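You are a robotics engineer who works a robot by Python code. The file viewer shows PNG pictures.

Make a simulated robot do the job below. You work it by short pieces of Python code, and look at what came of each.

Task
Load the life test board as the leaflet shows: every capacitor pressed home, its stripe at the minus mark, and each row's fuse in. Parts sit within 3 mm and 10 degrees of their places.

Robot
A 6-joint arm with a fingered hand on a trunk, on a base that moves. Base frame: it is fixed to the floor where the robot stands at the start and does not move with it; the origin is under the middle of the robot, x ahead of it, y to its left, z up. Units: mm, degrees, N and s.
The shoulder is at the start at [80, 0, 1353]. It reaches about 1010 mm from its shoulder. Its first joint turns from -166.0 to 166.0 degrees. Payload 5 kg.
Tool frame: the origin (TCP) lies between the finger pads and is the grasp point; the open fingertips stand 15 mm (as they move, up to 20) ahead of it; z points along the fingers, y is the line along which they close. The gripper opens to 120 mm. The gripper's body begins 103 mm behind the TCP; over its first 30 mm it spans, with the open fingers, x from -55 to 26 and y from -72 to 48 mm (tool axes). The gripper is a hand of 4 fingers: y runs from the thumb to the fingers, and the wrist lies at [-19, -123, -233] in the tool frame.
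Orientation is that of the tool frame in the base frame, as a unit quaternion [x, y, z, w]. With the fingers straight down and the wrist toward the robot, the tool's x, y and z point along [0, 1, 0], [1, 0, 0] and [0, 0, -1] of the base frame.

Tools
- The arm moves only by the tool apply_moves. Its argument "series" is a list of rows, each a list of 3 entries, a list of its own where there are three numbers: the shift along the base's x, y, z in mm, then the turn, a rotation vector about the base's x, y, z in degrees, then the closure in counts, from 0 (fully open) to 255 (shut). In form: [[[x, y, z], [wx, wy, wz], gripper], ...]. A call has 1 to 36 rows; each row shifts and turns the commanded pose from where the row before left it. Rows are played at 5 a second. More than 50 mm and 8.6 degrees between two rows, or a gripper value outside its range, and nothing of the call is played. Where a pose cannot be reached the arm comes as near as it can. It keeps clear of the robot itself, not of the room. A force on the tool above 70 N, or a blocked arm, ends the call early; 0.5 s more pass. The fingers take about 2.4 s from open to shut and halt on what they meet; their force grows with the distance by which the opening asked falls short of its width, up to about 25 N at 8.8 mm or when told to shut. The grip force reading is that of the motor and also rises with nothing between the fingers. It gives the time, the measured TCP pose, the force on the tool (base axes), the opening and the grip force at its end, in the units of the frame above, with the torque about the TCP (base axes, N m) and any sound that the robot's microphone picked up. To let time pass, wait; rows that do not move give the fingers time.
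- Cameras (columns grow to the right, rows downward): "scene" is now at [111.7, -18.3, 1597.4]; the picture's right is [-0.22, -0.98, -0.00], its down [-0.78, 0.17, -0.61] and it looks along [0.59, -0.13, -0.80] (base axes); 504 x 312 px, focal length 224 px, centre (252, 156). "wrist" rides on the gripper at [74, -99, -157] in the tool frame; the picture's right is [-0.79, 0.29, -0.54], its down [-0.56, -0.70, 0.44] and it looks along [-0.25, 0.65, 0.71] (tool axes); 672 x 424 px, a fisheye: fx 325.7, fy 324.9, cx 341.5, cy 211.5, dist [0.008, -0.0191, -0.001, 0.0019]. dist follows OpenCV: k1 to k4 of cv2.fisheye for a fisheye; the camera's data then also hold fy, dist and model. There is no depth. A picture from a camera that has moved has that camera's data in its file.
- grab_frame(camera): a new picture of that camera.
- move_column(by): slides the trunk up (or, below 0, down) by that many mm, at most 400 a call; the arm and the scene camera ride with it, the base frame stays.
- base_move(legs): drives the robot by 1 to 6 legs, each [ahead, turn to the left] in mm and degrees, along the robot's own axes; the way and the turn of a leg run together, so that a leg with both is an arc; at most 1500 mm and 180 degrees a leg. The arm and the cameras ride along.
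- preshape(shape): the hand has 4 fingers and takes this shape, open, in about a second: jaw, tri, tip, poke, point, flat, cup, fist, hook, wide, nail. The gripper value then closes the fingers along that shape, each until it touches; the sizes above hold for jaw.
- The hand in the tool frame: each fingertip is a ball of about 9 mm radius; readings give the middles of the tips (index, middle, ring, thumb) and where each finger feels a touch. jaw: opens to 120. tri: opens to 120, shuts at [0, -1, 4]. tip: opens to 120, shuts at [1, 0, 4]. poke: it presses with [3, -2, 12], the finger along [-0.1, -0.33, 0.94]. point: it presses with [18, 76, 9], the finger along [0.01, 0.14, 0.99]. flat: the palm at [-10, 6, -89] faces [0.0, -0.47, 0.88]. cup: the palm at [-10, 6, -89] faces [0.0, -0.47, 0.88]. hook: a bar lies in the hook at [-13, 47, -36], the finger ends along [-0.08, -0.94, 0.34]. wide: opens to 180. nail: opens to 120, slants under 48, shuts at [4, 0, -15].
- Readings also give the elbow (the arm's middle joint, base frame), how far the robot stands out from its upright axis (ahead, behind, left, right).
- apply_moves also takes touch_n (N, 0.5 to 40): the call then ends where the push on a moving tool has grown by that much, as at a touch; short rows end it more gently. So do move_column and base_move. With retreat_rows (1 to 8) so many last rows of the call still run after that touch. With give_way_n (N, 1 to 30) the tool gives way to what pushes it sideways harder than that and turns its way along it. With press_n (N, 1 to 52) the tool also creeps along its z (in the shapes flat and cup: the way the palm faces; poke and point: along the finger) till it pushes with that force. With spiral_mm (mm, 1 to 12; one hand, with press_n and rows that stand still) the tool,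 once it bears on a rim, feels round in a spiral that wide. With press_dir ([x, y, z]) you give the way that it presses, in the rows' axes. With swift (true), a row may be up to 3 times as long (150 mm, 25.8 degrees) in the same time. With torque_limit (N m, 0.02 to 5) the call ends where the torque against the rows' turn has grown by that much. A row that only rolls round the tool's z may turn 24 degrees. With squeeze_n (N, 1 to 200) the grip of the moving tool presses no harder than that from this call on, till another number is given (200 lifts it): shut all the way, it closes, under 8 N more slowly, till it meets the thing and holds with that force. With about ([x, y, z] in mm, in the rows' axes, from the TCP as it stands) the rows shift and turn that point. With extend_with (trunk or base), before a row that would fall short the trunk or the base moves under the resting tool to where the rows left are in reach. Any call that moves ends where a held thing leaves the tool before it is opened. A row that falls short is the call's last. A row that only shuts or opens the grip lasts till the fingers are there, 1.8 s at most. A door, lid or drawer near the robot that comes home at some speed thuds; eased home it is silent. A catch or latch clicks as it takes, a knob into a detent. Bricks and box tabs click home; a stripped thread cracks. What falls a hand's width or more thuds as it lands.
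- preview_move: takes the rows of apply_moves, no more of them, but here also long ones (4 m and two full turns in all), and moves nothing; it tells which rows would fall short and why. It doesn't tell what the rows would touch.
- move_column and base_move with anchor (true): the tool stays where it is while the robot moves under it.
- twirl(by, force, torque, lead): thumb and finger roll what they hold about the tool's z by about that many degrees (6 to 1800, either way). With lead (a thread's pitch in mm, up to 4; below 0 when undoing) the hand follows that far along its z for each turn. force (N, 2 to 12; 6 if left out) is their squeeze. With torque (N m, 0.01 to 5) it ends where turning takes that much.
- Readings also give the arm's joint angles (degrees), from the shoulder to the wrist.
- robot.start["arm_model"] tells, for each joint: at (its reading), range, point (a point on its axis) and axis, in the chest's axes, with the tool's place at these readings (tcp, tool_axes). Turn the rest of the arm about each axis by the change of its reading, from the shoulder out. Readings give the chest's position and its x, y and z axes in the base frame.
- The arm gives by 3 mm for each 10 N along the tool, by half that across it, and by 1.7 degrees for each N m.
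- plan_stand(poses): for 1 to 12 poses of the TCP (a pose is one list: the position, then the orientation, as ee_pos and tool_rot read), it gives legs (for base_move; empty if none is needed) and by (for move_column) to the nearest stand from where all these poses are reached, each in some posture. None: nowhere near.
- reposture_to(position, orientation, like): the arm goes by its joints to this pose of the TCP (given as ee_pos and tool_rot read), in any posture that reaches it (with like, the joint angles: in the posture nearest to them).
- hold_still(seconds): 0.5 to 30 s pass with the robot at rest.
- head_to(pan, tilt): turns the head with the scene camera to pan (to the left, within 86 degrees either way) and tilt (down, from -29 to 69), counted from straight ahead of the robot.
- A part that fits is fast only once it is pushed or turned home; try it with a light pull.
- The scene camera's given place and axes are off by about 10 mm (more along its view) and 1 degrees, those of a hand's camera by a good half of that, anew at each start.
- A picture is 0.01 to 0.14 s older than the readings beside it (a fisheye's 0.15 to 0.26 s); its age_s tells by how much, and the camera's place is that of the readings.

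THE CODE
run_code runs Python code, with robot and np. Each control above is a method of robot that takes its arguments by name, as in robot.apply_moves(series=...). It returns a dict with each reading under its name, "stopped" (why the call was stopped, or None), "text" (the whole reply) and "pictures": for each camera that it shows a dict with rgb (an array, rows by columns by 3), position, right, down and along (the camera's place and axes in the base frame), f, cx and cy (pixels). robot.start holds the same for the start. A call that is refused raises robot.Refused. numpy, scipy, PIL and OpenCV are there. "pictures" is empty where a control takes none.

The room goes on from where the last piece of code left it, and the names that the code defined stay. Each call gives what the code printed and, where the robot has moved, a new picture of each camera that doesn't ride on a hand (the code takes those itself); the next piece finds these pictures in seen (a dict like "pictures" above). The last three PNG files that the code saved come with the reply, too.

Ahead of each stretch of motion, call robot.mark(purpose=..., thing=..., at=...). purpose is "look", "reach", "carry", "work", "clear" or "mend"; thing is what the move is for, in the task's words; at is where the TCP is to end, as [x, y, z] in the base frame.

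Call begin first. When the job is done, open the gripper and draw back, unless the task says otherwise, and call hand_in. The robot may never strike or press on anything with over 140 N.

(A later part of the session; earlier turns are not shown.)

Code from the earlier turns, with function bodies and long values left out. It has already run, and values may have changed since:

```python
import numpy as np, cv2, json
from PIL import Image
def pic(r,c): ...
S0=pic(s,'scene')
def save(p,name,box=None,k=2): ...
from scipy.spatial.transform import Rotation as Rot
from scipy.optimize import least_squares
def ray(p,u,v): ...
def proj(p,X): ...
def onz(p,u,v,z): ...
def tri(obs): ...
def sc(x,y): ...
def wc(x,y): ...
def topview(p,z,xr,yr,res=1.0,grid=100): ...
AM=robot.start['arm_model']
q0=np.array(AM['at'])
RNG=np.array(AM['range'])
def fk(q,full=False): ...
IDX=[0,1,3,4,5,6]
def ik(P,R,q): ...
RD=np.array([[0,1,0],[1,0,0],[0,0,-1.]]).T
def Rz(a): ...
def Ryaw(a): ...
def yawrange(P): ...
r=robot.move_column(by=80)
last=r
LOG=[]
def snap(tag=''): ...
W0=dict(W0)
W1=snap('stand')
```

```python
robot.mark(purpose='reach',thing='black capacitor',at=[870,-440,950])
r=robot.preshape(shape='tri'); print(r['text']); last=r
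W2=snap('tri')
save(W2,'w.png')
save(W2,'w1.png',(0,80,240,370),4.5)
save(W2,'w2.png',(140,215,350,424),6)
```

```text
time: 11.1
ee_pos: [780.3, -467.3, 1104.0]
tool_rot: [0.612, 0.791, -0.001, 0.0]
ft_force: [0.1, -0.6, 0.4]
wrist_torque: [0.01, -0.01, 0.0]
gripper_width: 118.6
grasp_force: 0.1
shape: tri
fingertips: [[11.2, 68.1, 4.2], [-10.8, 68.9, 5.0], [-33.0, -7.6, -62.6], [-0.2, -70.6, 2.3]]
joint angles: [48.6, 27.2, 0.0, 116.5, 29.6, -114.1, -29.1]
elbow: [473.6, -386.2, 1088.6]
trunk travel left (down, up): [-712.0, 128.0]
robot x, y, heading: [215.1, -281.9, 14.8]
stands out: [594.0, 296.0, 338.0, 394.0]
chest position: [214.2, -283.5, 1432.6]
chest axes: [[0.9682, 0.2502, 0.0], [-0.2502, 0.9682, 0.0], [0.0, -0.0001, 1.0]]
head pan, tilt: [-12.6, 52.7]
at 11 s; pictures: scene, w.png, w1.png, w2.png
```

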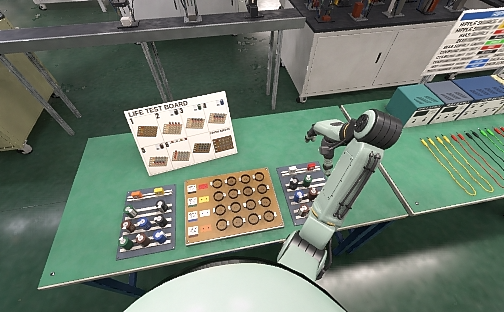

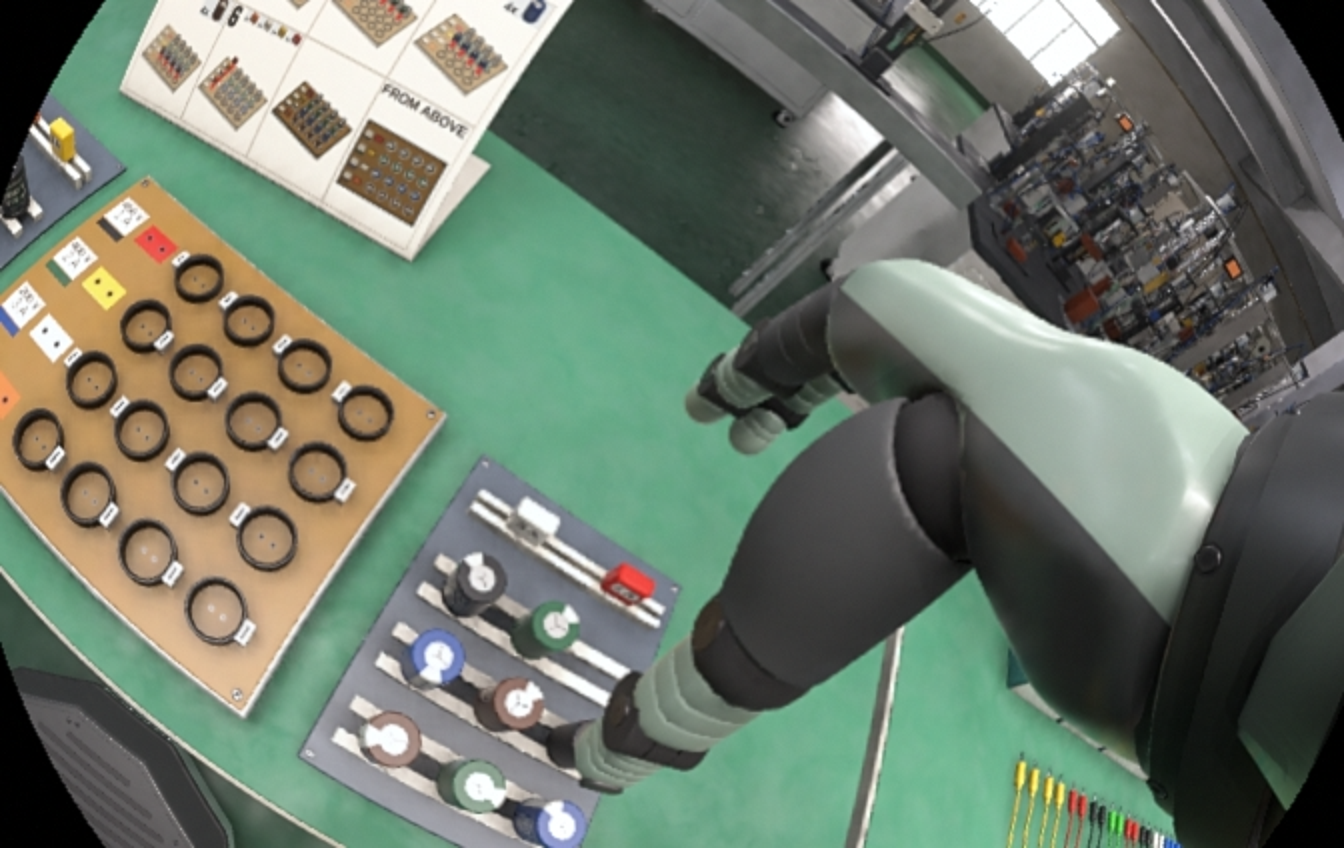

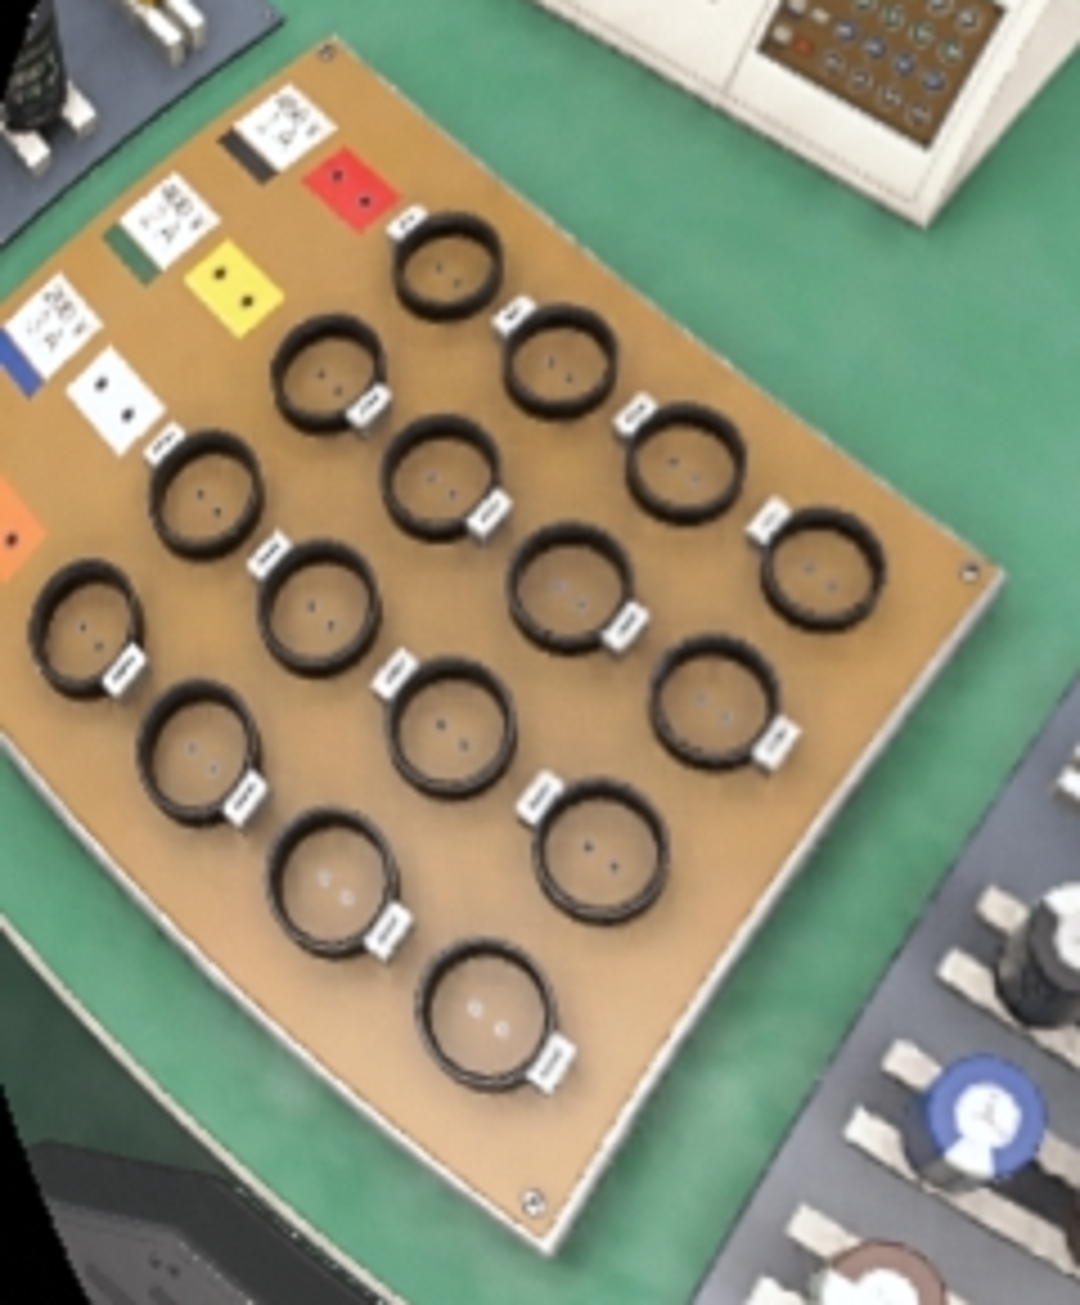

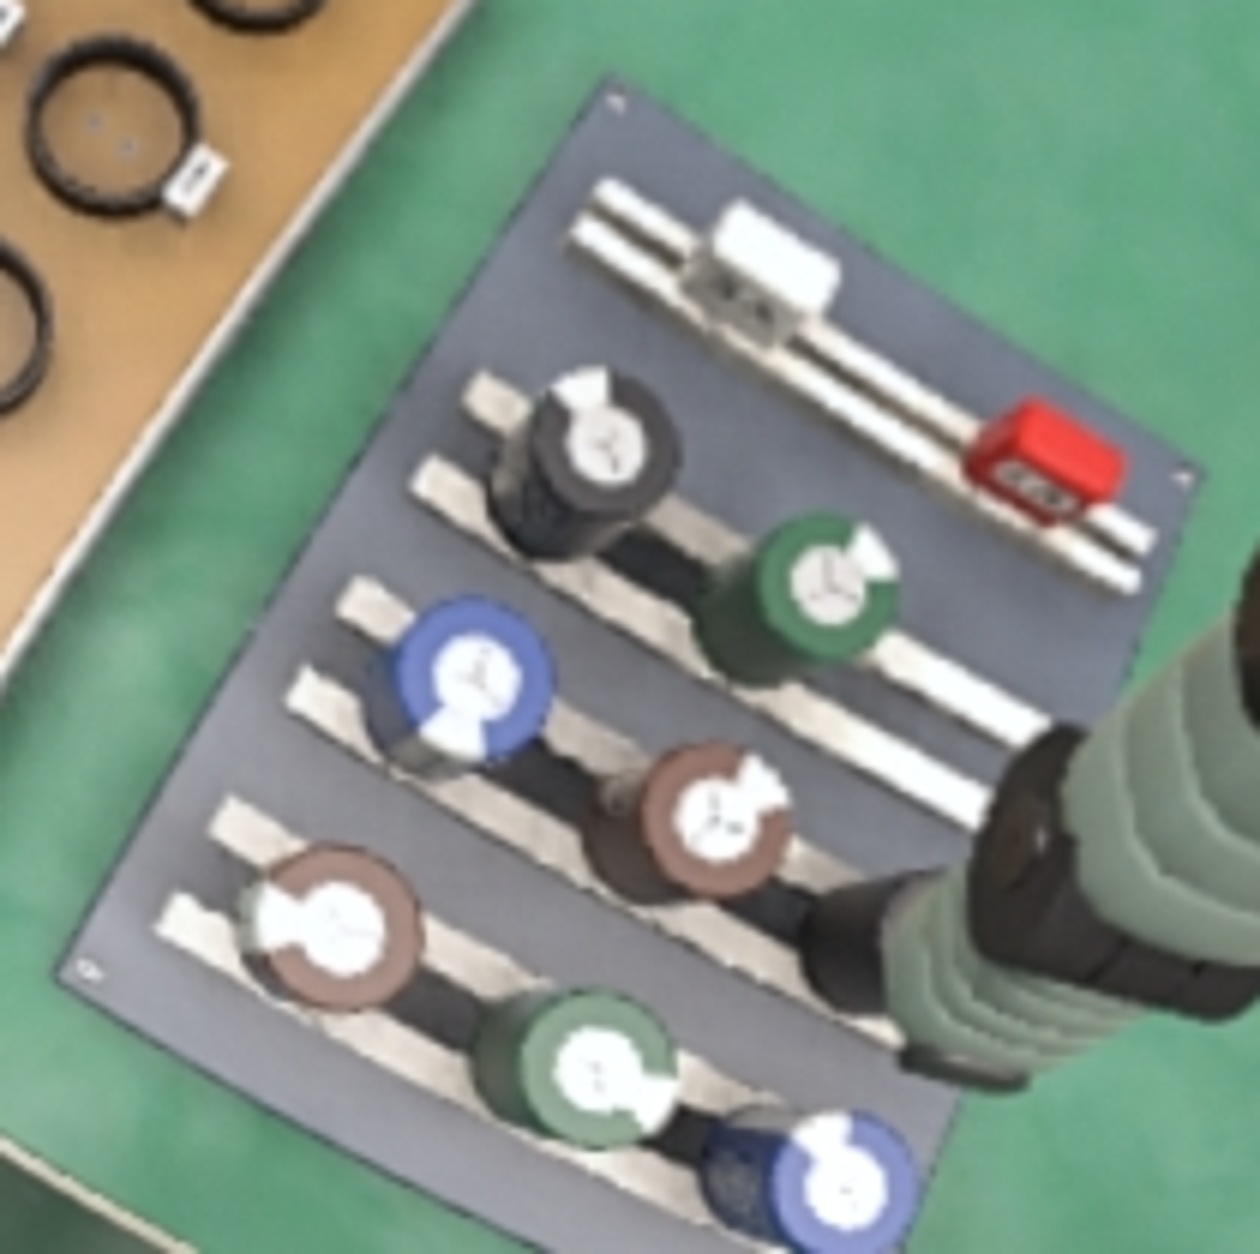

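```python
np.set_printoptions(precision=2,suppress=True,linewidth=150)
def camR(p): 
    M=np.array([p['right'],p['down'],p['along']]).T; u,s,vt=np.linalg.svd(M); return u@vt
for p in LOG:
    Rt=Rot.from_quat(p['rot']).as_matrix()
    print(p['tag'],p['position'],Rt.T@(p['position']-p['ee']),Rot.from_matrix(Rt.T@camR(p)).as_rotvec(degrees=True))
# board points: key -> board coords (a: to the right along a row, b: away from robot)
def c2(x,y): return (x/4.5-.5,80+y/4.5-.5)
def c0(x,y): return (70+x/4-.5,30+y/4-.5)
H2={(0,0):((438,268),(456,283)),(0,1):((551,362),(569,378)),(0,2):((674,462),(695,479)),(0,3):((809,568),(831,586)),
(1,0):((322,374),(338,391)),(1,1):((433,477),(451,494)),(1,2):((560,587),(581,605)),(1,3):((701,700),(726,718)),
(2,0):((200,494),(217,511)),(2,1):((311,606),(331,625)),(2,2):((440,725),(463,745)),(2,3):((588,847),(614,867)),
(3,0):((83,627),(98,646)),(3,1):((192,749),(212,769)),(3,2):((324,878),(346,898)),(3,3):((475,1009),(501,1029)),
(0,'f'):((337,175),(364,201)),(1,'f'):((220,273),(247,301)),(2,'f'):((101,384),(127,414)),(3,'f'):(None,(11,540))}
H0={(1,0):((577,313),(599,325)),(1,1):((712,379),(733,390)),(1,2):((845,444),(866,455)),
(2,0):((515,414),(540,427)),(2,1):((663,483),(687,495)),(2,2):((812,555),(835,566)),(2,3):((952,622),(972,632)),
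(3,0):((448,536),(474,548)),(3,1):((609,610),(636,622)),(3,2):((769,682),(796,694)),(3,3):((925,750),(948,762)),
(0,'f'):((499,168),(535,186)),(1,'f'):((434,247),(474,267)),(2,'f'):((362,343),(405,363)),(3,'f'):((282,459),(328,481))}
obs=[]
for i,H,c in((2,H2,c2),(0,H0,c0)):
    for k,v in H.items():
        for s,xy in zip((-1,1),v):
            if xy: obs.append((i,('h',k[0],k[1],s),c(*xy)))
for k,xy in {(-1,1):(327,52),(1,1):(969,572),(1,-1):(533,1201)}.items(): obs.append((2,('s',)+k,c2(*xy)))
for k,xy in {(-1,1):(424,77),(1,1):(1089,412),(1,-1):(1017,880),(-1,-1):(90,470)}.items(): obs.append((0,('s',)+k,c0(*xy)))
def adj(p,he,d=np.zeros(6)):
    R=camR(p); q=dict(p)
    pos=np.array(p['position'])+R@he[:3]+d[:3]
    R=Rot.from_rotvec(np.radians(d[3:])).as_matrix()@R@Rot.from_rotvec(np.radians(he[3:])).as_matrix()
    q['position']=pos;q['right'],q['down'],q['along']=R.T; return q
def b2w(B,a,b,h=0):
    c,s=np.cos(np.radians(B[3])),np.sin(np.radians(B[3]))
    a=np.asarray(a,float);b=np.asarray(b,float)
    return np.stack(np.broadcast_arrays(B[0]+b*c+a*s,B[1]+b*s-a*c,B[2]+h+0*a),-1)
def bpt(k,g):
    pa,pb,hs,fo,fs,sl,sr,sb,sf=g
    if k[0]=='h':
        b=(1.5-k[1])*pb
        return ((fo+k[3]*fs/2) if k[2]=='f' else (k[2]-1.5)*pa+k[3]*hs/2,b,0)
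    return (sl if k[1]<0 else sr, sb if k[2]>0 else sf,1)
def res(x):
    B=x[:4];g=x[4:13];he=x[13:19];D={0:x[19:25],2:x[25:31]}
    C={i:adj(LOG[i],he,D[i]) for i in D}
    r=[(proj(C[i],b2w(B,*bpt(k,g)))-uv)/0.3 for i,k,uv in obs]
    return np.r_[np.ravel(r),he/[4,4,4,.5,.5,.5],x[19:25]/[1.5,1.5,1,.1,.1,.2],x[25:31]/[1,1,1,.1,.1,.1]]
x0=np.r_[770,-215,800,13,64,64,10,-155,20,-230,135,130,-130,np.zeros(18)]
s=least_squares(res,x0);x=s.x;sd=np.sqrt(np.diag(np.linalg.inv(s.jac.T@s.jac)))
print(x[:4],sd[:4]);print(x[4:13],sd[4:13]);print(x[13:19],sd[13:19]);print(x[19:],np.std(s.fun[:-18])*.3)
B=x[:4].copy();G=x[4:13].copy();HE=x[13:19].copy()
```

```text
start [ 402.6 -246.  1182.3] [  75.3  -99.1 -157.1] [-34.89  48.04 140.55]
stand [ 667.5 -419.4 1259.6] [  74.25 -100.05 -154.93] [-34.9   48.15 140.61]
tri [ 667.1 -419.2 1260.1] [  74.79  -97.74 -156.04] [-34.95  48.19 140.61]
[ 759.97 -212.17  814.27   13.16] [3.84 3.71 4.96 0.32]
[  61.63   61.69    9.95 -153.81   18.74 -221.16  131.99  128.34 -129.25] [0.42 0.43 0.15 1.07 0.31 1.58 0.93 0.97 0.93]
[-0.94 -0.33 -0.51  0.67  0.02  0.03] [3.91 3.97 3.93 0.21 0.18 0.24]
[ 0.57  0.28 -0.6  -0.03 -0.02 -0.11 -0.25 -0.13  0.6   0.03  0.    0.04] 0.1700576700571582
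at 11 s; pictures: none, as the robot has not moved
```

```python
from scipy.ndimage import map_coordinates
def sample(p,P,img=None):
    uv=proj(p,P); im=(p['rgb'] if img is None else img).astype(float)
    if im.ndim==2: return map_coordinates(im,[uv[...,1],uv[...,0]],order=1,mode='nearest')
    return np.stack([map_coordinates(im[...,c],[uv[...,1],uv[...,0]],order=1,mode='nearest') for c in range(3)],-1)
def bview(p,z,ar,br,res=0.3,grid=0):
    a=np.arange(ar[0],ar[1],res); b=np.arange(br[1],br[0],-res); A,Bb=np.meshgrid(a,b)
    P=b2w(B,A,Bb); P[...,2]=z
    uv=proj(p,P).astype(np.float32); im=cv2.remap(p['rgb'],uv[...,0],uv[...,1],cv2.INTER_CUBIC)
    if grid:
        for v in np.arange(np.ceil(br[0]/grid)*grid,br[1],grid):
            r=int((br[1]-v)/res); im[r:r+1,::5]=(255,255,0); cv2.putText(im,str(int(v)),(2,r-2),0,0.4,(255,255,0),1)
        for v in np.arange(np.ceil(ar[0]/grid)*grid,ar[1],grid):
            c=int((v-ar[0])/res); im[::5,c:c+1]=(255,255,0); cv2.putText(im,str(int(v)),(c+2,12),0,0.4,(255,255,0),1)
    return im
def w2b(P):
    c,s=np.cos(np.radians(B[3])),np.sin(np.radians(B[3])); d=np.asarray(P)-B[:3]
    return np.stack([d[...,0]*s-d[...,1]*c,d[...,0]*c+d[...,1]*s,d[...,2]],-1)
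C2=adj(W2,HE);C0=adj(W0,HE)
Image.fromarray(bview(C2,858,(150,420),(-160,160),.3,50)).save('t1.png')
Image.fromarray(bview(C0,858,(-500,-230),(-160,160),.3,50)).save('t2.png')
# heights of things seen from both places
for n,a,b in [('trayR BL',(140+612/6,215+75/6),(717/2,299/2)),('trayR FL',(140+58/6,215+978/6),(692/2,548/2))]:
    X,e=tri([(C2,a[0]-.5,a[1]-.5),(C0,b[0]-.5,b[1]-.5)]);print(n,X,w2b(X),e)
for rc in [(3,1),(3,3),(2,2)]: pass
X,e=tri([(C2,*c2(552,1062)),(C0,*c0(1007,770))]);print('tab',w2b(X),e)
X,e=tri([(C2,*c2(389,930)),(C0,*c0(856,702))]);print('tab',w2b(X),e)
X,e=tri([(C2,*c2(397,673)),(C0,*c0(775,519))]);print('tab',w2b(X),e)
```

```text
trayR BL [ 939.59 -361.61  789.9 ] [186.4  140.88 -24.37] [array([0.1, 0.5]), array([-0.1, -0.4])]
trayR FL [ 666.1  -425.65  790.54] [ 186.5  -140.01  -23.72] [array([0.1, 0.4]), array([-0.2, -0.3])]
tab [117.01 -91.95   8.6 ] [array([0. , 0.2]), array([-0.1, -0.1])]
tab [ 55.25 -91.84   8.71] [array([-0., -0.]), array([0., 0.])]
tab [  6.62 -29.33   7.59] [array([0. , 0.1]), array([-0. , -0.1])]
at 11 s; pictures: t1.png, t2.png
```

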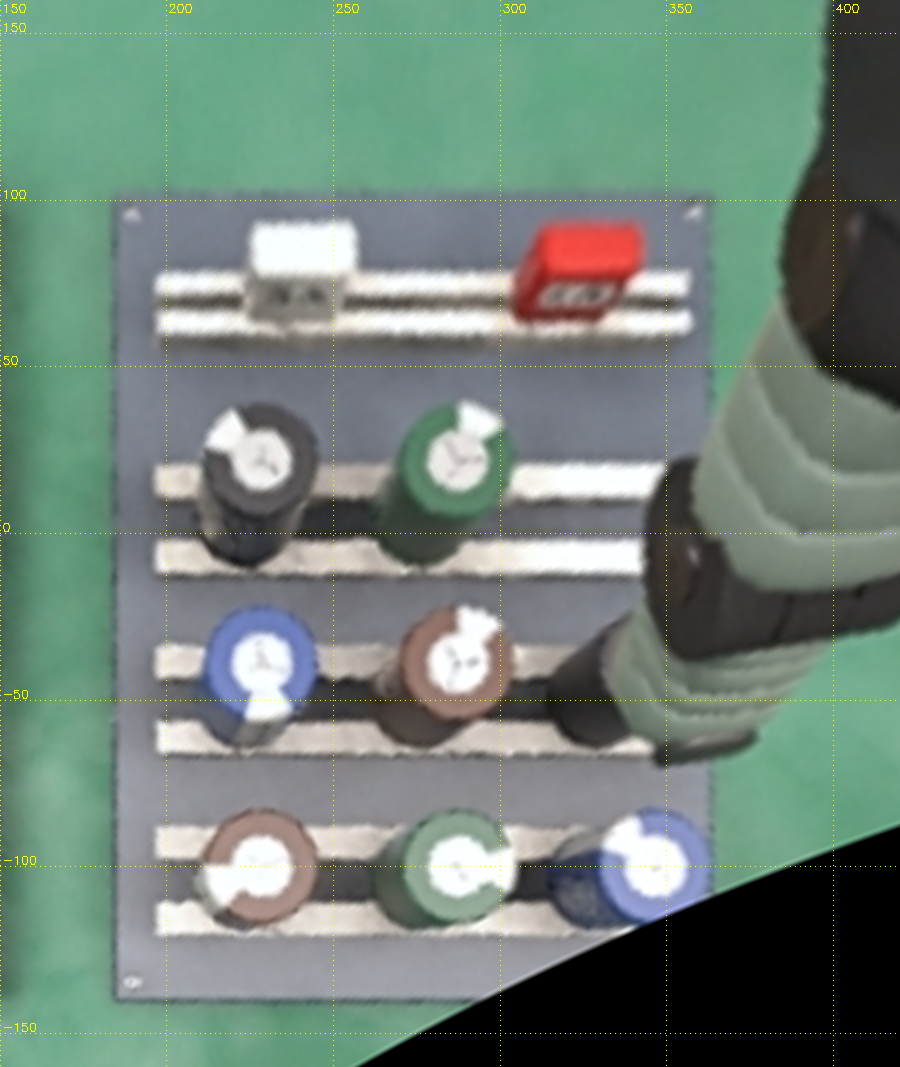

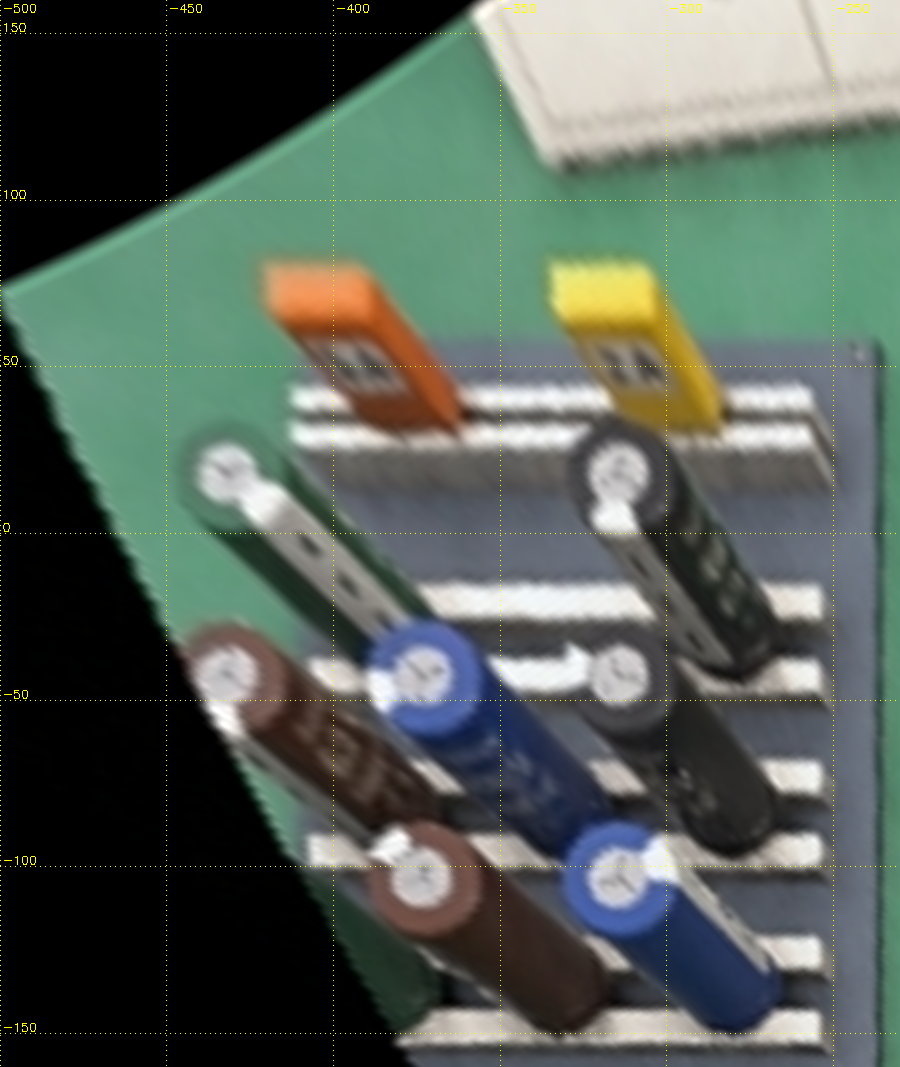

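```python
RM=Rot.from_rotvec([-34.91,48.13,140.59],degrees=True).as_matrix()
OFF=np.array([74.3,-99.0,-156.7])
def tool(p):
    R=camR(p)@RM.T; return np.array(p['position'])-R@OFF,R
def yawof(R): return np.degrees(np.arctan2(R[1,1],R[0,1]))
def tilt(R): return Rot.from_matrix(R@Ryaw(yawof(R)).T).as_rotvec(degrees=True)[:2]
CP,CR=tool(W2); CY=yawof(CR); CG=0.0
print(CP,CY,tilt(CR))
def plan(wps,step=42,rstep=7.5,ease=True):
    # wps: list of (pos,yaw,grip); smooth polyline from the commanded pose
    pts=[np.r_[CP,CY,CG]]+[np.r_[np.array(p,float),y,g] for p,y,g in wps]
    pts=np.array(pts); d=np.diff(pts,axis=0)
    L=np.maximum(np.maximum(np.linalg.norm(d[:,:3],axis=1)/step,np.abs(d[:,3])/rstep),1e-3)
    s=np.r_[0,np.cumsum(L)]; T=s[-1]
    if ease and T>1.5:
        n=int(np.ceil(T+1)); w=np.ones(n); w[0]=w[-1]=.5; u=np.r_[0,np.cumsum(w)]/w.sum()*T
    else:
        n=max(1,int(np.ceil(T))); u=np.linspace(0,T,n+1)
    Q=np.stack([np.interp(u,s,pts[:,k]) for k in range(5)],1)
    return Q
def rows_of(Q):
    D=np.diff(Q,axis=0)
    return [[[float(v) for v in d[:3]],[0.,0.,float(d[3])],int(round(q[4]))] for d,q in zip(D,Q[1:])]
def brief(r):
    print('t',r['time'],'ee',r['ee_pos'],'F',r['ft_force'],'T',r['wrist_torque'],'w',r['gripper_width'],'gf',r['grasp_force'],'stop',r['stopped'])
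    known=('time','ee_pos','tool_rot','ft_force','wrist_torque','gripper_width','grasp_force','shape','elbow','trunk','robot x','stands','chest','head pan','fingertips','joint')
    for l in r['text'].split('\n'):
        if not l.startswith(known): print('   >',l)
def play(Q,hold=0,**kw):
    global CP,CY,CG,last
    rows=rows_of(Q); rows+= [[[0,0,0],[0,0,0],rows[-1][2]]]*hold
    r=robot.apply_moves(series=rows,**kw); last=r
    CP=Q[-1,:3].copy();CY=Q[-1,3];CG=Q[-1,4]
    brief(r); return r
def cnt(w): return 255*(1-w/120)
P=b2w(B,228,22); P[2]=905
Q=plan([(P+[0,0,40],-32,cnt(50)),(P,-32,cnt(50))])
print(robot.preview_move(series=rows_of(Q))['text'])
robot.mark(purpose='reach',thing='black capacitor',at=[float(P[0]),float(P[1]),850])
r=play(Q,hold=1)
W=snap('hover1'); print(r['fingertips'],r['joint angles'],r['trunk travel left (down, up)']); t,R=tool(W); print(CP,t,yawof(R),tilt(R))
save(W,'w.png')
```

```text
[ 781.5  -466.55 1103.42] 14.504219947654077 [-0.08  0.02]
every row is in reach
fingertips at the last pose, as now bent (base frame): [[897.0, -456.0, 903.0], [886.0, -475.0, 902.0], [809.0, -453.0, 970.0], [774.0, -392.0, 905.0]]
t 13.6 ee [832.2, -429.6, 907.3] F [-0.5, 0.6, 0.4] T [-0.01, -0.04, -0.01] w 48.8 gf 0.0 stop None
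[[10.3, 34.4, 4.5], [-10.4, 33.9, 3.7], [-32.2, -7.7, -66.0], [-0.1, -34.9, 3.8]] [30.0, 10.9, 0.0, 102.6, -10.1, -77.8, 15.4] [-712.0, 128.0]
[ 833.3  -429.17  905.  ] [ 832.38 -428.89  906.17] -31.911714718661486 [-0.03 -0.01]
at 14 s; pictures: scene, w.png
```

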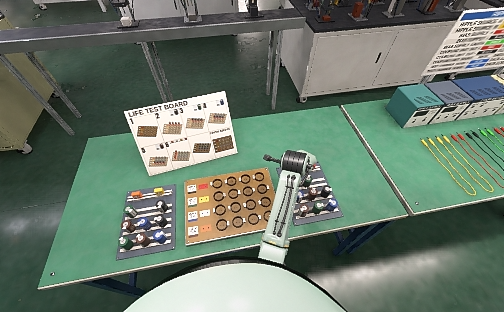

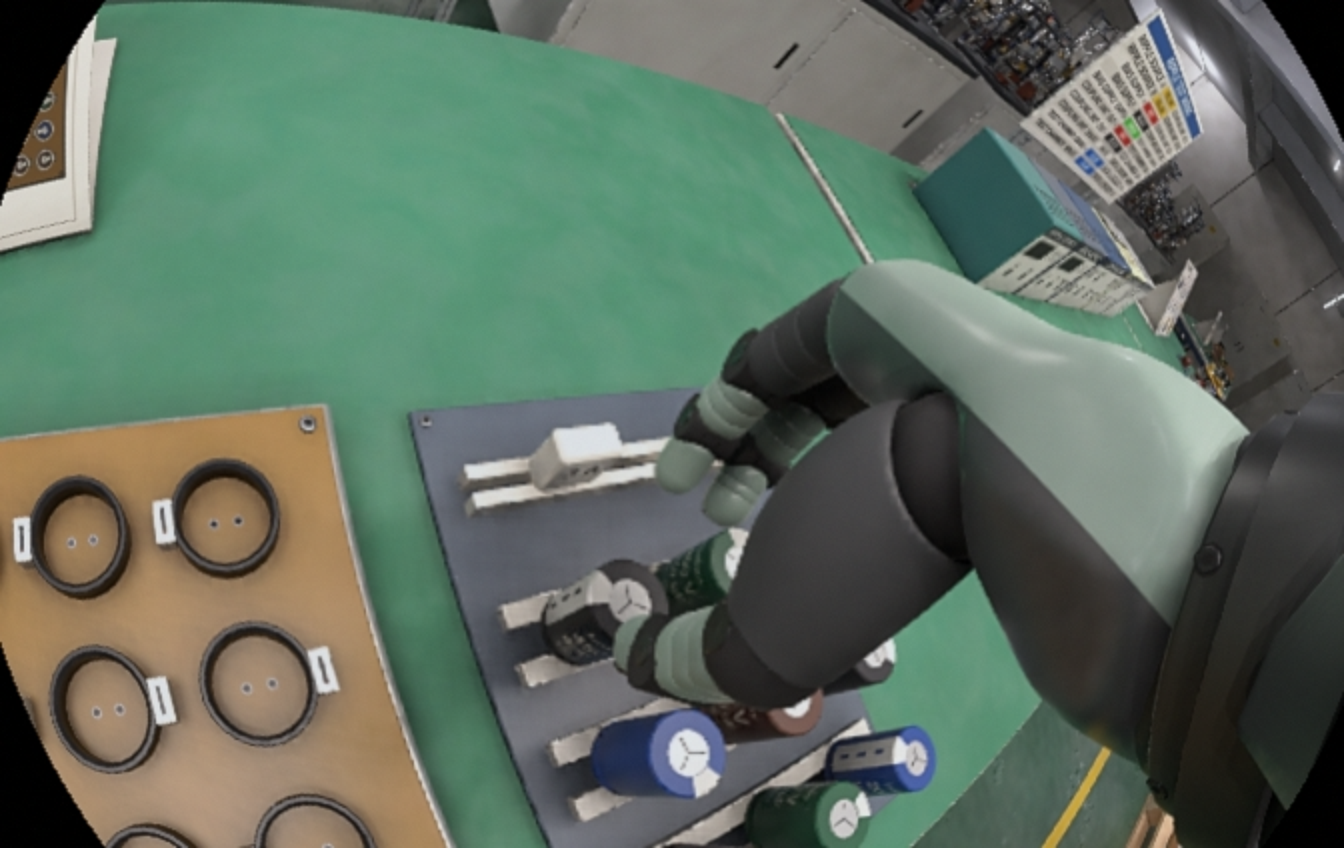

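```python
from scipy.special import erf
def fit_holes(C,a,b,sep,rng=3.0,kind='chroma'):
    g=np.arange(-4.5,4.6,.4); ga=np.arange(-sep/2-4.5,sep/2+4.6,.4); A,Bb=np.meshgrid(ga,g)
    best=None; c=np.array([a,b],float)
    for it in range(3):
        P=b2w(B,c[0]+A,c[1]+Bb); uv=proj(C,P)
        if uv[...,0].min()<1 or uv[...,0].max()>670 or uv[...,1].min()<1 or uv[...,1].max()>422: return None
        I=sample(C,P); v=(I[...,0]-I[...,2]) if kind=='chroma' else I.max(-1)
        def model(q,full=False):
            gg=sum(np.exp(-((A-q[0]-s*sep/2)**2+(Bb-q[1])**2)/(2*q[2]**2)) for s in(-1,1))
            M=np.stack([np.ones(A.size),A.ravel(),Bb.ravel(),gg.ravel()],1)
            co=np.linalg.lstsq(M,v.ravel(),rcond=None)[0]; r=M@co-v.ravel()
            return (co,r) if full else r
        if it==0:
            cand=[(np.sum(model([i,j,1.3])**2),i,j) for i in np.arange(-rng,rng+.1,1) for j in np.arange(-rng,rng+.1,1)]
            q=[*min(cand)[1:],1.3]
        else: q=[0,0,1.3]
        q=least_squares(model,q,bounds=([-5,-5,.8],[5,5,2.2])).x; c=c+q[:2]
    co,r=model(q,True); snr=-co[3]/r.std()
    return c,snr,co[0]
def fit_cap(C,P,rng=4,dz=0,mask=None,R=15.5):
    # white disc + white sector on a dark top; returns centre, stripe azimuth (base frame), score
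    g=np.arange(-R,R+.01,.5); X,Y=np.meshgrid(g,g); m0=np.hypot(X,Y)<=R; X=X[m0];Y=Y[m0]
    img=C['rgb'].min(-1); rr=np.hypot(X,Y); th=np.arctan2(Y,X)
    def tmpl(phi,r1=9.4,hw=20):
        d=np.abs((th-np.radians(phi)+np.pi)%(2*np.pi)-np.pi)
        disc=.5+.5*erf((r1-rr)/1.0); sec=.5+.5*erf((np.radians(hw)-d)*rr/1.0)
        return disc,sec*(1-disc)
    def ev(q,full=False):
        PP=np.stack([P[0]+q[0]+X,P[1]+q[1]+Y,np.full_like(X,P[2])],1)
        v=sample(C,PP,img); w=np.ones_like(v) if mask is None else 1-sample(C,PP,mask)
        d,s=tmpl(q[2]); M=np.stack([np.ones_like(v),d,s],1)
        co=np.linalg.lstsq(M*w[:,None],v*w,rcond=None)[0]
        if co[2]<.6*co[1]: co[2]=.6*co[1]
        r=(M@co-v)*w
        sdv=np.sqrt(np.sum((w*(v-np.average(v,weights=w+1e-9)))**2))+1e-6
        return (r/sdv,co,w.mean()) if full else r/sdv
    phis=np.arange(0,360,15); T=np.array([sum(tmpl(f)) for f in phis]); best=(-9,)
    for i in np.arange(-rng,rng+.1,1.5):
        for j in np.arange(-rng,rng+.1,1.5):
            PP=np.stack([P[0]+i+X,P[1]+j+Y,np.full_like(X,P[2])],1); v=sample(C,PP,img)
            k=np.ones(len(v),bool) if mask is None else sample(C,PP,mask)<.5
            if k.sum()<300: continue
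            v=v[k]-v[k].mean(); TT=T[:,k]-T[:,k].mean(1,keepdims=True)
            sc_=TT@v/(np.linalg.norm(TT,axis=1)*np.linalg.norm(v)+1e-9)
            if sc_.max()>best[0]: best=(sc_.max(),i,j,phis[sc_.argmax()])
    if len(best)<2: return None
    q=least_squares(ev,np.array(best[1:],float),x_scale=[1,1,5],diff_step=None,jac=lambda q:np.stack([(ev(q+e)-ev(q-e))/(2*e.sum()) for e in np.diag([.15,.15,1.])],1)).x
    r,co,wm=ev(q,True)
    return np.array([P[0]+q[0],P[1]+q[1],P[2]]),q[2]%360,1-np.sum(r**2),wm
W3=LOG[3]
OBS={}
def add_holes(i,thr=6,rng=3):
    C=adj(LOG[i],HE); n=0
    for r_ in range(4):
        for c_ in [0,1,2,3,'f']:
            a=G[3] if c_=='f' else (c_-1.5)*G[0]; b=(1.5-r_)*G[1]
            o=fit_holes(C,a,b,G[4] if c_=='f' else 10,rng=rng,kind='lum' if c_=='f' else 'chroma')
            if o is None or o[1]<thr or (c_!='f' and o[2]<25): continue
            OBS[(i,('h',r_,c_,0))]=proj(C,b2w(B,*o[0])); n+=1
            if VERB: print(i,r_,c_,o[0]-[a,b],round(o[1],1))
    return n
VERB=True
for i in (0,1,2,3): add_holes(i)
CAPS={}
for nm,a,b in [('R00',228,22),('R01',288,22),('R10',228,-39),('R11',288,-39),('R12',348,-39),('R20',228,-101),('R21',288,-101),('R22',348,-101)]:
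    P=b2w(B,a,b);P[2]=856;CAPS[nm]=P
    for i in (2,3):
        o=fit_cap(adj(LOG[i],HE),P,rng=6); print(nm,i,w2b(o[0]),round(o[1]-B[3],1),round(o[2],2))
save(W3,'w1.png',(230,200,480,424),5)
```

```text
0 0 f [-0.5  -1.24] 12.1
0 1 f [-0.53 -0.68] 22.2
0 2 0 [-0.38 -0.36] 10.3
0 2 1 [-0.2  -0.36] 12.4
0 2 2 [-0.35 -0.34] 9.2
0 2 f [-0.59 -0.43] 26.5
0 3 0 [-0.26 -0.46] 10.6
0 3 1 [-0.21 -0.3 ] 9.4
0 3 2 [-0.16 -0.36] 8.0
0 3 3 [-0.09 -0.3 ] 9.8
0 3 f [-0.6  -0.48] 35.2
1 0 1 [1.75 0.86] 13.4
1 0 2 [1.69 0.63] 10.7
1 0 3 [1.33 0.52] 16.8
1 0 f [1.81 0.64] 19.6
1 1 0 [1.89 0.99] 7.0
1 1 1 [1.62 0.78] 11.5
1 1 2 [1.38 0.8 ] 12.8
1 1 3 [1.52 0.64] 17.0
1 1 f [1.83 0.87] 34.2
1 2 0 [1.67 1.12] 12.4
1 2 1 [1.58 0.98] 12.2
1 2 2 [1.43 0.87] 11.3
1 2 3 [1.39 0.98] 12.1
1 2 f [1.65 1.16] 28.0
1 3 0 [1.62 1.21] 8.3
1 3 1 [1.42 1.11] 12.2
1 3 2 [1.53 1.  ] 11.6
1 3 3 [1.43 0.9 ] 12.3
2 0 1 [ 0.85 -0.  ] 11.7
2 0 2 [ 0.69 -0.34] 18.0
2 0 3 [ 0.47 -0.11] 16.9
2 0 f [ 1.28 -0.24] 18.6
2 1 0 [1.16 0.2 ] 6.7
2 1 1 [0.83 0.1 ] 11.9
2 1 2 [0.61 0.01] 15.7
2 1 3 [ 0.56 -0.06] 15.6
2 1 f [1.24 0.15] 36.4
2 2 0 [0.91 0.31] 13.8
2 2 1 [0.8  0.29] 13.4
2 2 2 [0.64 0.24] 9.8
2 2 3 [0.48 0.13] 12.5
2 2 f [1.07 0.3 ] 36.4
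2 3 0 [0.81 0.29] 8.2
2 3 1 [0.74 0.44] 11.8
2 3 2 [0.63 0.24] 12.0
2 3 3 [0.58 0.18] 13.0
R00 2 [228.68  22.78  41.73] 51.9 0.95
R00 3 [233.68  21.49  41.73] 52.5 0.82
R01 2 [287.68  22.59  41.73] 332.9 0.95
R01 3 [285.44  23.34  41.73] 312.1 0.54
R10 2 [228.73 -38.37  41.73] 187.5 0.94
R10 3 [233.43 -39.42  41.73] 188.9 0.92
R11 2 [287.95 -38.42  41.73] 335.0 0.95
R11 3 [276.08 -35.24  41.73] 218.1 0.65
R12 2 [341.35 -39.5   41.73] 202.4 0.42
R12 3 [349.31 -43.62  41.73] 265.8 0.53
R20 2 [228.69 -99.62  41.73] 112.9 0.96
R20 3 [ 214.63 -125.49   41.73] 137.0 0.25
R21 2 [287.98 -99.6   41.73] 267.4 0.96
R21 3 [ 292.41 -100.47   41.73] 266.5 0.94
R22 2 [347.45 -99.76  41.73] 46.3 0.96
R22 3 [ 351.63 -100.55   41.73] 46.8 0.91
at 14 s; pictures: w1.png
```

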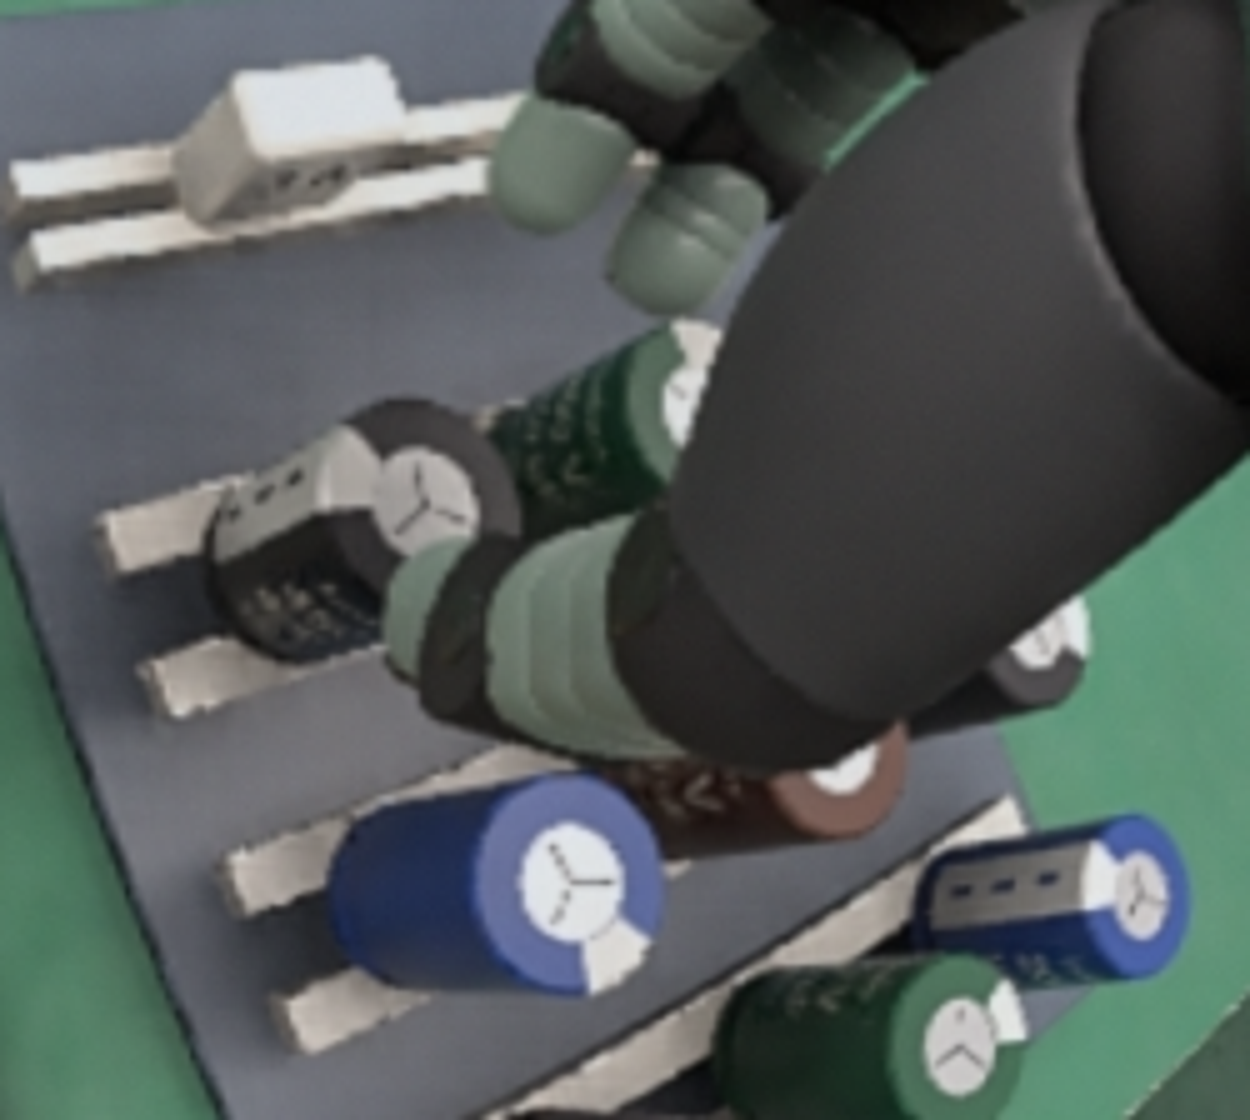

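```python
for i in (3,): add_holes(i,rng=7)
VERB=False
for i,k,uv in obs:
    if k[0]=='s': OBS[(i,k)]=np.array(uv)
OBS[(3,('s',1,1))]=np.array([307.5/2-.5,424/2-.5])
ANG={}
for nm in CAPS:
    for i in (1,2,3):
        C=adj(LOG[i],HE);o=fit_cap(C,CAPS[nm],rng=6)
        if o[2]>.8: OBS[(i,('c',nm))]=proj(C,o[0]); ANG[(i,nm)]=o[1]
for nm,a,b in [('L00',-432,18),('L02',-314,18),('L10',-432,-42),('L11',-373,-42),('L12',-314,-42),('L21',-373,-103),('L22',-314,-103)]:
    P=b2w(B,a,b);P[2]=858;CAPS[nm]=P
    C=adj(LOG[0],HE);o=fit_cap(C,P,rng=3); print(nm,w2b(o[0]),o[1:3]); OBS[(0,('c',nm))]=proj(C,o[0]);ANG[(0,nm)]=o[1]
DD={}; ZC=856.
def BA(verbose=True):
    global B,G,HE,ZC
    ims=sorted({i for i,k in OBS}); names=sorted({k[1] for i,k in OBS if k[0]=='c'})
    by={i:[(k,uv) for (j,k),uv in OBS.items() if j==i] for i in ims}
    n0=20;n1=n0+2*len(names)
    def res(x):
        Bx=x[:4];g=x[4:13];he=x[13:19];out=[]
        for n,i in enumerate(ims):
            d=x[n1+6*n:n1+6*n+6];C=adj(LOG[i],he,d)
            P=np.array([np.r_[x[n0+2*names.index(k[1]):][:2],x[19]] if k[0]=='c' else b2w(Bx,*bpt(k,g)) for k,uv in by[i]])
            sg=np.array([.15 if k[0]=='h' else .35 for k,uv in by[i]])
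            out.append(((proj(C,P)-np.array([uv for k,uv in by[i]]))/sg[:,None]).ravel())
            out.append(d/([1.5,1.5,1,.15,.15,.2] if i==0 else [.4,.4,.4,.08,.08,.08]))
        out.append(he/[4,4,4,.5,.5,.5]); out.append([(g[2]-10)/.1,(g[4]-18.8)/.1])
        return np.concatenate(out)
    x0=np.r_[B,G,HE,ZC,np.ravel([CAPS[n][:2] for n in names]),np.ravel([DD.get(i,np.zeros(6)) for i in ims])]
    s=least_squares(res,x0,loss='soft_l1',f_scale=2);x=s.x;sd=np.sqrt(np.diag(np.linalg.pinv(s.jac.T@s.jac)))
    B=x[:4].copy();G=x[4:13].copy();HE=x[13:19].copy();ZC=x[19]
    for n,nm in enumerate(names): CAPS[nm]=np.r_[x[n0+2*n:n0+2*n+2],ZC]
    for n,i in enumerate(ims): DD[i]=x[n1+6*n:n1+6*n+6].copy()
    if verbose:
        print('B',B,sd[:4]);print('G',G);print('HE',HE,sd[13:19]);print('ZC',ZC,sd[19],'rms',s.fun.std())
        for i in ims[-6:]: print(' d',i,DD[i],len(by[i]))
BA()
for nm in CAPS: print(nm,CAPS[nm],w2b(CAPS[nm]))
```

```text
Traceback (most recent call last):
  File "code11", line 2, in <module>
    for i in (3,): add_holes(i,rng=7)
                   ~~~~~~~~~^^^^^^^^^
  File "code10", line 59, in add_holes
    o=fit_holes(C,a,b,G[4] if c_=='f' else 10,rng=rng,kind='lum' if c_=='f' else 'chroma')
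  File "code10", line 19, in fit_holes
    q=least_squares(model,q,bounds=([-5,-5,.8],[5,5,2.2])).x; c=c+q[:2]
      ~~~~~~~~~~~~~^^^^^^^^^^^^^^^^^^^^^^^^^^^^^^^^^^^^^^^
ValueError: Initial guess is outside of provided bounds
at 14 s; pictures: none, as the robot has not moved
```

```python
def fit_holes(C,a,b,sep,rng=3.0,kind='chroma'):
    g=np.arange(-4,4.1,.4); ga=np.arange(-sep/2-4,sep/2+4.1,.4); A,Bb=np.meshgrid(ga,g)
    c=np.array([a,b],float)
    def patch(c):
        P=b2w(B,c[0]+A,c[1]+Bb); uv=proj(C,P)
        if uv[...,0].min()<1 or uv[...,0].max()>670 or uv[...,1].min()<1 or uv[...,1].max()>422: return None
        I=sample(C,P); return (I[...,0]-I[...,2]) if kind=='chroma' else I.max(-1)
    def model(q,v,full=False):
        gg=sum(np.exp(-((A-q[0]-s*sep/2)**2+(Bb-q[1])**2)/(2*q[2]**2)) for s in(-1,1))
        M=np.stack([np.ones(A.size),A.ravel(),Bb.ravel(),gg.ravel()],1)
        co=np.linalg.lstsq(M,v.ravel(),rcond=None)[0]; r=M@co-v.ravel()
        return (co,r) if full else r
    if patch(c) is None: return None
    cand=[]
    for i in np.arange(-rng,rng+.1,1):
        for j in np.arange(-rng,rng+.1,1):
            v=patch(c+[i,j])
            if v is None: continue
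            co,r=model([0,0,1.3],v,True); cand.append((-co[3]/(r.std()+.5),i,j))
    c=c+max(cand)[1:]
    for it in range(2):
        v=patch(c)
        if v is None: return None
        q=least_squares(model,[0,0,1.3],args=(v,),bounds=([-2,-2,.8],[2,2,2.2])).x; c=c+q[:2]
    co,r=model(q,v,True)
    return c,-co[3]/(r.std()+1e-3),co[0]
add_holes(3,rng=7)
VERB=False
for i,k,uv in obs:
    if k[0]=='s': OBS[(i,k)]=np.array(uv)
OBS[(3,('s',1,1))]=np.array([307.5/2-.5,424/2-.5])
ANG={}
for nm in CAPS:
    for i in (1,2,3):
        C=adj(LOG[i],HE);o=fit_cap(C,CAPS[nm],rng=6)
        if o[2]>.8: OBS[(i,('c',nm))]=proj(C,o[0]); ANG[(i,nm)]=o[1]
for nm,a,b in [('L00',-432,18),('L02',-314,18),('L10',-432,-42),('L11',-373,-42),('L12',-314,-42),('L21',-373,-103),('L22',-314,-103)]:
    P=b2w(B,a,b);P[2]=858;CAPS[nm]=P
    C=adj(LOG[0],HE);o=fit_cap(C,P,rng=3); print(nm,w2b(o[0]),o[1:3]); OBS[(0,('c',nm))]=proj(C,o[0]);ANG[(0,nm)]=o[1]
DD={}; ZC=856.
def BA(verbose=True,ims=None):
    global B,G,HE,ZC
    ims=ims or sorted({i for i,k in OBS}); names=sorted({k[1] for i,k in OBS if k[0]=='c' and i in ims})
    by={i:[(k,uv) for (j,k),uv in OBS.items() if j==i] for i in ims}
    n0=20;n1=n0+2*len(names)
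    def res(x):
        Bx=x[:4];g=x[4:13];he=x[13:19];out=[]
        for n,i in enumerate(ims):
            d=x[n1+6*n:n1+6*n+6];C=adj(LOG[i],he,d)
            P=np.zeros((len(by[i]),3)); ib=[m for m,(k,uv) in enumerate(by[i]) if k[0]!='c']
            if ib: P[ib]=b2w(Bx,*np.array([bpt(by[i][m][0],g) for m in ib]).T)
            for m,(k,uv) in enumerate(by[i]):
                if k[0]=='c': j=n0+2*names.index(k[1]); P[m]=(x[j],x[j+1],x[19])
            sg=np.array([.15 if k[0]=='h' else .35 for k,uv in by[i]])
            out.append(((proj(C,P)-np.array([uv for k,uv in by[i]]))/sg[:,None]).ravel())
            out.append(d/([1.5,1.5,1,.15,.15,.2] if i==0 else [.4,.4,.4,.08,.08,.08]))
        out.append(he/[4,4,4,.5,.5,.5]); out.append([(g[2]-10)/.1,(g[4]-18.8)/.1])
        return np.concatenate(out)
    x0=np.r_[B,G,HE,ZC,np.ravel([CAPS[n][:2] for n in names]),np.ravel([DD.get(i,np.zeros(6)) for i in ims])]
    s=least_squares(res,x0,loss='soft_l1',f_scale=2,x_scale='jac',max_nfev=30);x=s.x;sd=np.sqrt(np.diag(np.linalg.pinv(s.jac.T@s.jac)))
    B=x[:4].copy();G=x[4:13].copy();HE=x[13:19].copy();ZC=x[19]
    for n,nm in enumerate(names): CAPS[nm]=np.r_[x[n0+2*n:n0+2*n+2],ZC]
    for n,i in enumerate(ims): DD[i]=x[n1+6*n:n1+6*n+6].copy()
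    if verbose:
        print('B',B,sd[:4]);print('G',G);print('HE',HE,sd[13:19]);print('ZC',ZC,sd[19],'rms',s.fun.std())
        for i in ims[-6:]: print(' d',i,DD[i],len(by[i]))
BA()
for nm in CAPS: print(nm,CAPS[nm],w2b(CAPS[nm]))
```

```text
3 0 2 [ 6.35 -2.33] 36.7
3 0 3 [ 6.32 -2.34] 33.2
3 1 2 [ 6.26 -2.41] 24.8
3 1 3 [ 6.33 -2.29] 26.2
L00 [-432.15   18.28   43.73] (np.float64(244.0128796515365), np.float64(0.8805134529172884))
L02 [-314.55   18.11   43.73] (np.float64(187.52289970558002), np.float64(0.8985897068848026))
L10 [-431.79  -42.8    43.73] (np.float64(190.76476540820235), np.float64(0.7966551522139964))
L11 [-373.04  -42.51   43.73] (np.float64(121.8200982762022), np.float64(0.904535923176145))
L12 [-314.42  -42.59   43.73] (np.float64(92.73789886735607), np.float64(0.9347084490155233))
L21 [-373.52 -103.18   43.73] (np.float64(56.86145279183413), np.float64(0.935678960566654))
L22 [-314.99 -103.22   43.73] (np.float64(304.2346200239157), np.float64(0.9218119548392615))
B [ 754.51 -213.99  815.38   12.81] [1.72 1.36 5.07 0.27]
G [  61.48   61.49   10.   -153.59   18.8  -221.12  131.52  128.58 -128.87]
HE [-3.57  3.76 -5.58  0.52  0.12  0.29] [2.88 2.52 3.69 0.17 0.16 0.2 ]
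ZC 854.0060617542313 5.042880152099947 rms 0.39680185872632506
 d 0 [ 2.15 -0.52 -0.86 -0.05 -0.09 -0.11] 22
 d 1 [-0.2   0.22 -0.02  0.02  0.03  0.04] 25
 d 2 [ 0.07 -0.3   0.25  0.   -0.03  0.01] 28
 d 3 [ 0.    0.1  -0.09  0.01  0.02 -0.03] 9
R00 [ 828.51 -431.34  854.01] [228.35  23.97  38.63]
R01 [ 841.51 -489.19  854.01] [287.64  23.81  38.63]
R10 [ 768.52 -444.87  854.01] [228.24 -37.54  38.63]
R11 [ 781.61 -503.01  854.01] [287.83 -37.66  38.63]
R12 [ 801.23 -559.91  856.  ] [347.67 -31.15  40.62]
R20 [ 708.39 -458.74  854.01] [228.43 -99.24  38.63]
R21 [ 721.64 -516.7   854.01] [287.88 -99.17  38.63]
R22 [ 734.83 -574.97  854.01] [347.63 -99.23  38.63]
L00 [682.02 217.18 854.01] [-436.51   24.93   38.63]
L02 [708.13 100.99 854.01] [-317.43   24.62   38.63]
L10 [621.7  203.04 854.01] [-436.1   -37.03   38.63]
L11 [635.11 145.1  854.01] [-376.63  -36.8    38.63]
L12 [648.13  87.2  854.01] [-317.29  -36.94   38.63]
L21 [575.04 131.91 854.01] [-377.09  -98.3    38.63]
L22 [588.07  74.12 854.01] [-317.85  -98.41   38.63]
at 14 s; pictures: none, as the robot has not moved
```

```python
def cam(i): return adj(LOG[i],HE,DD.get(i,np.zeros(6)))
def overlay(C,curves,box,k=6,name='o.png',ret=False,gamma=1):
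    im=C['rgb']
    if gamma!=1: im=(255*(im/255.)**gamma).astype(np.uint8)
    im=np.array(Image.fromarray(im).crop(box).resize(((box[2]-box[0])*k,(box[3]-box[1])*k),Image.BICUBIC))
    for P,col in curves:
        uv=(proj(C,P)+.5-box[:2])*k
        for u in np.atleast_2d(uv): cv2.circle(im,(int(round(u[0])),int(round(u[1]))),1,col,-1)
    if ret: return im
    Image.fromarray(im).save(name)
def circ(P,r,n=40,R=np.eye(3)):
    t=np.linspace(0,2*np.pi,n,endpoint=False); return np.asarray(P)+np.c_[r*np.cos(t),r*np.sin(t),0*t]@R.T
def ball(C,P,r=9):
    d=P-C['position'];d/=np.linalg.norm(d);u=np.cross(d,[0,0,1.]);u/=np.linalg.norm(u);return circ(P,r,30,np.c_[u,np.cross(d,u),d])
ims=[]
for i,box in((3,(290,200,400,360)),(2,(320,170,430,330))):
    C=adj(LOG[i],HE);t,R=tool(LOG[i])
    cur=[(ball(C,t+R@np.array(f)),(255,0,0)) for f in LOG[i]['tips']]
    if i==3: cur+=[(circ(CAPS['R00'],17.3),(255,255,0)),(circ(CAPS['R00']-[0,0,50],17.3),(0,255,255))]
    ims.append(overlay(C,cur,box,6,ret=True))
Image.fromarray(np.hstack(ims)).save('o.png')
C=cam(3);cur=[]
for rc in[(0,2),(0,3),(1,2),(1,3)]:
    P=b2w(B,(rc[1]-1.5)*G[0],(1.5-rc[0])*G[1]);cur+=[(circ(P+[0,0,8],18.3),(255,0,0)),(circ(P+[0,0,8],21.3),(255,255,0)),(circ(P,18.3),(0,255,255))]
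overlay(C,cur,(0,215,190,400),7,'o2.png',gamma=.7)
```

```text
at 14 s; pictures: o.png, o2.png
```

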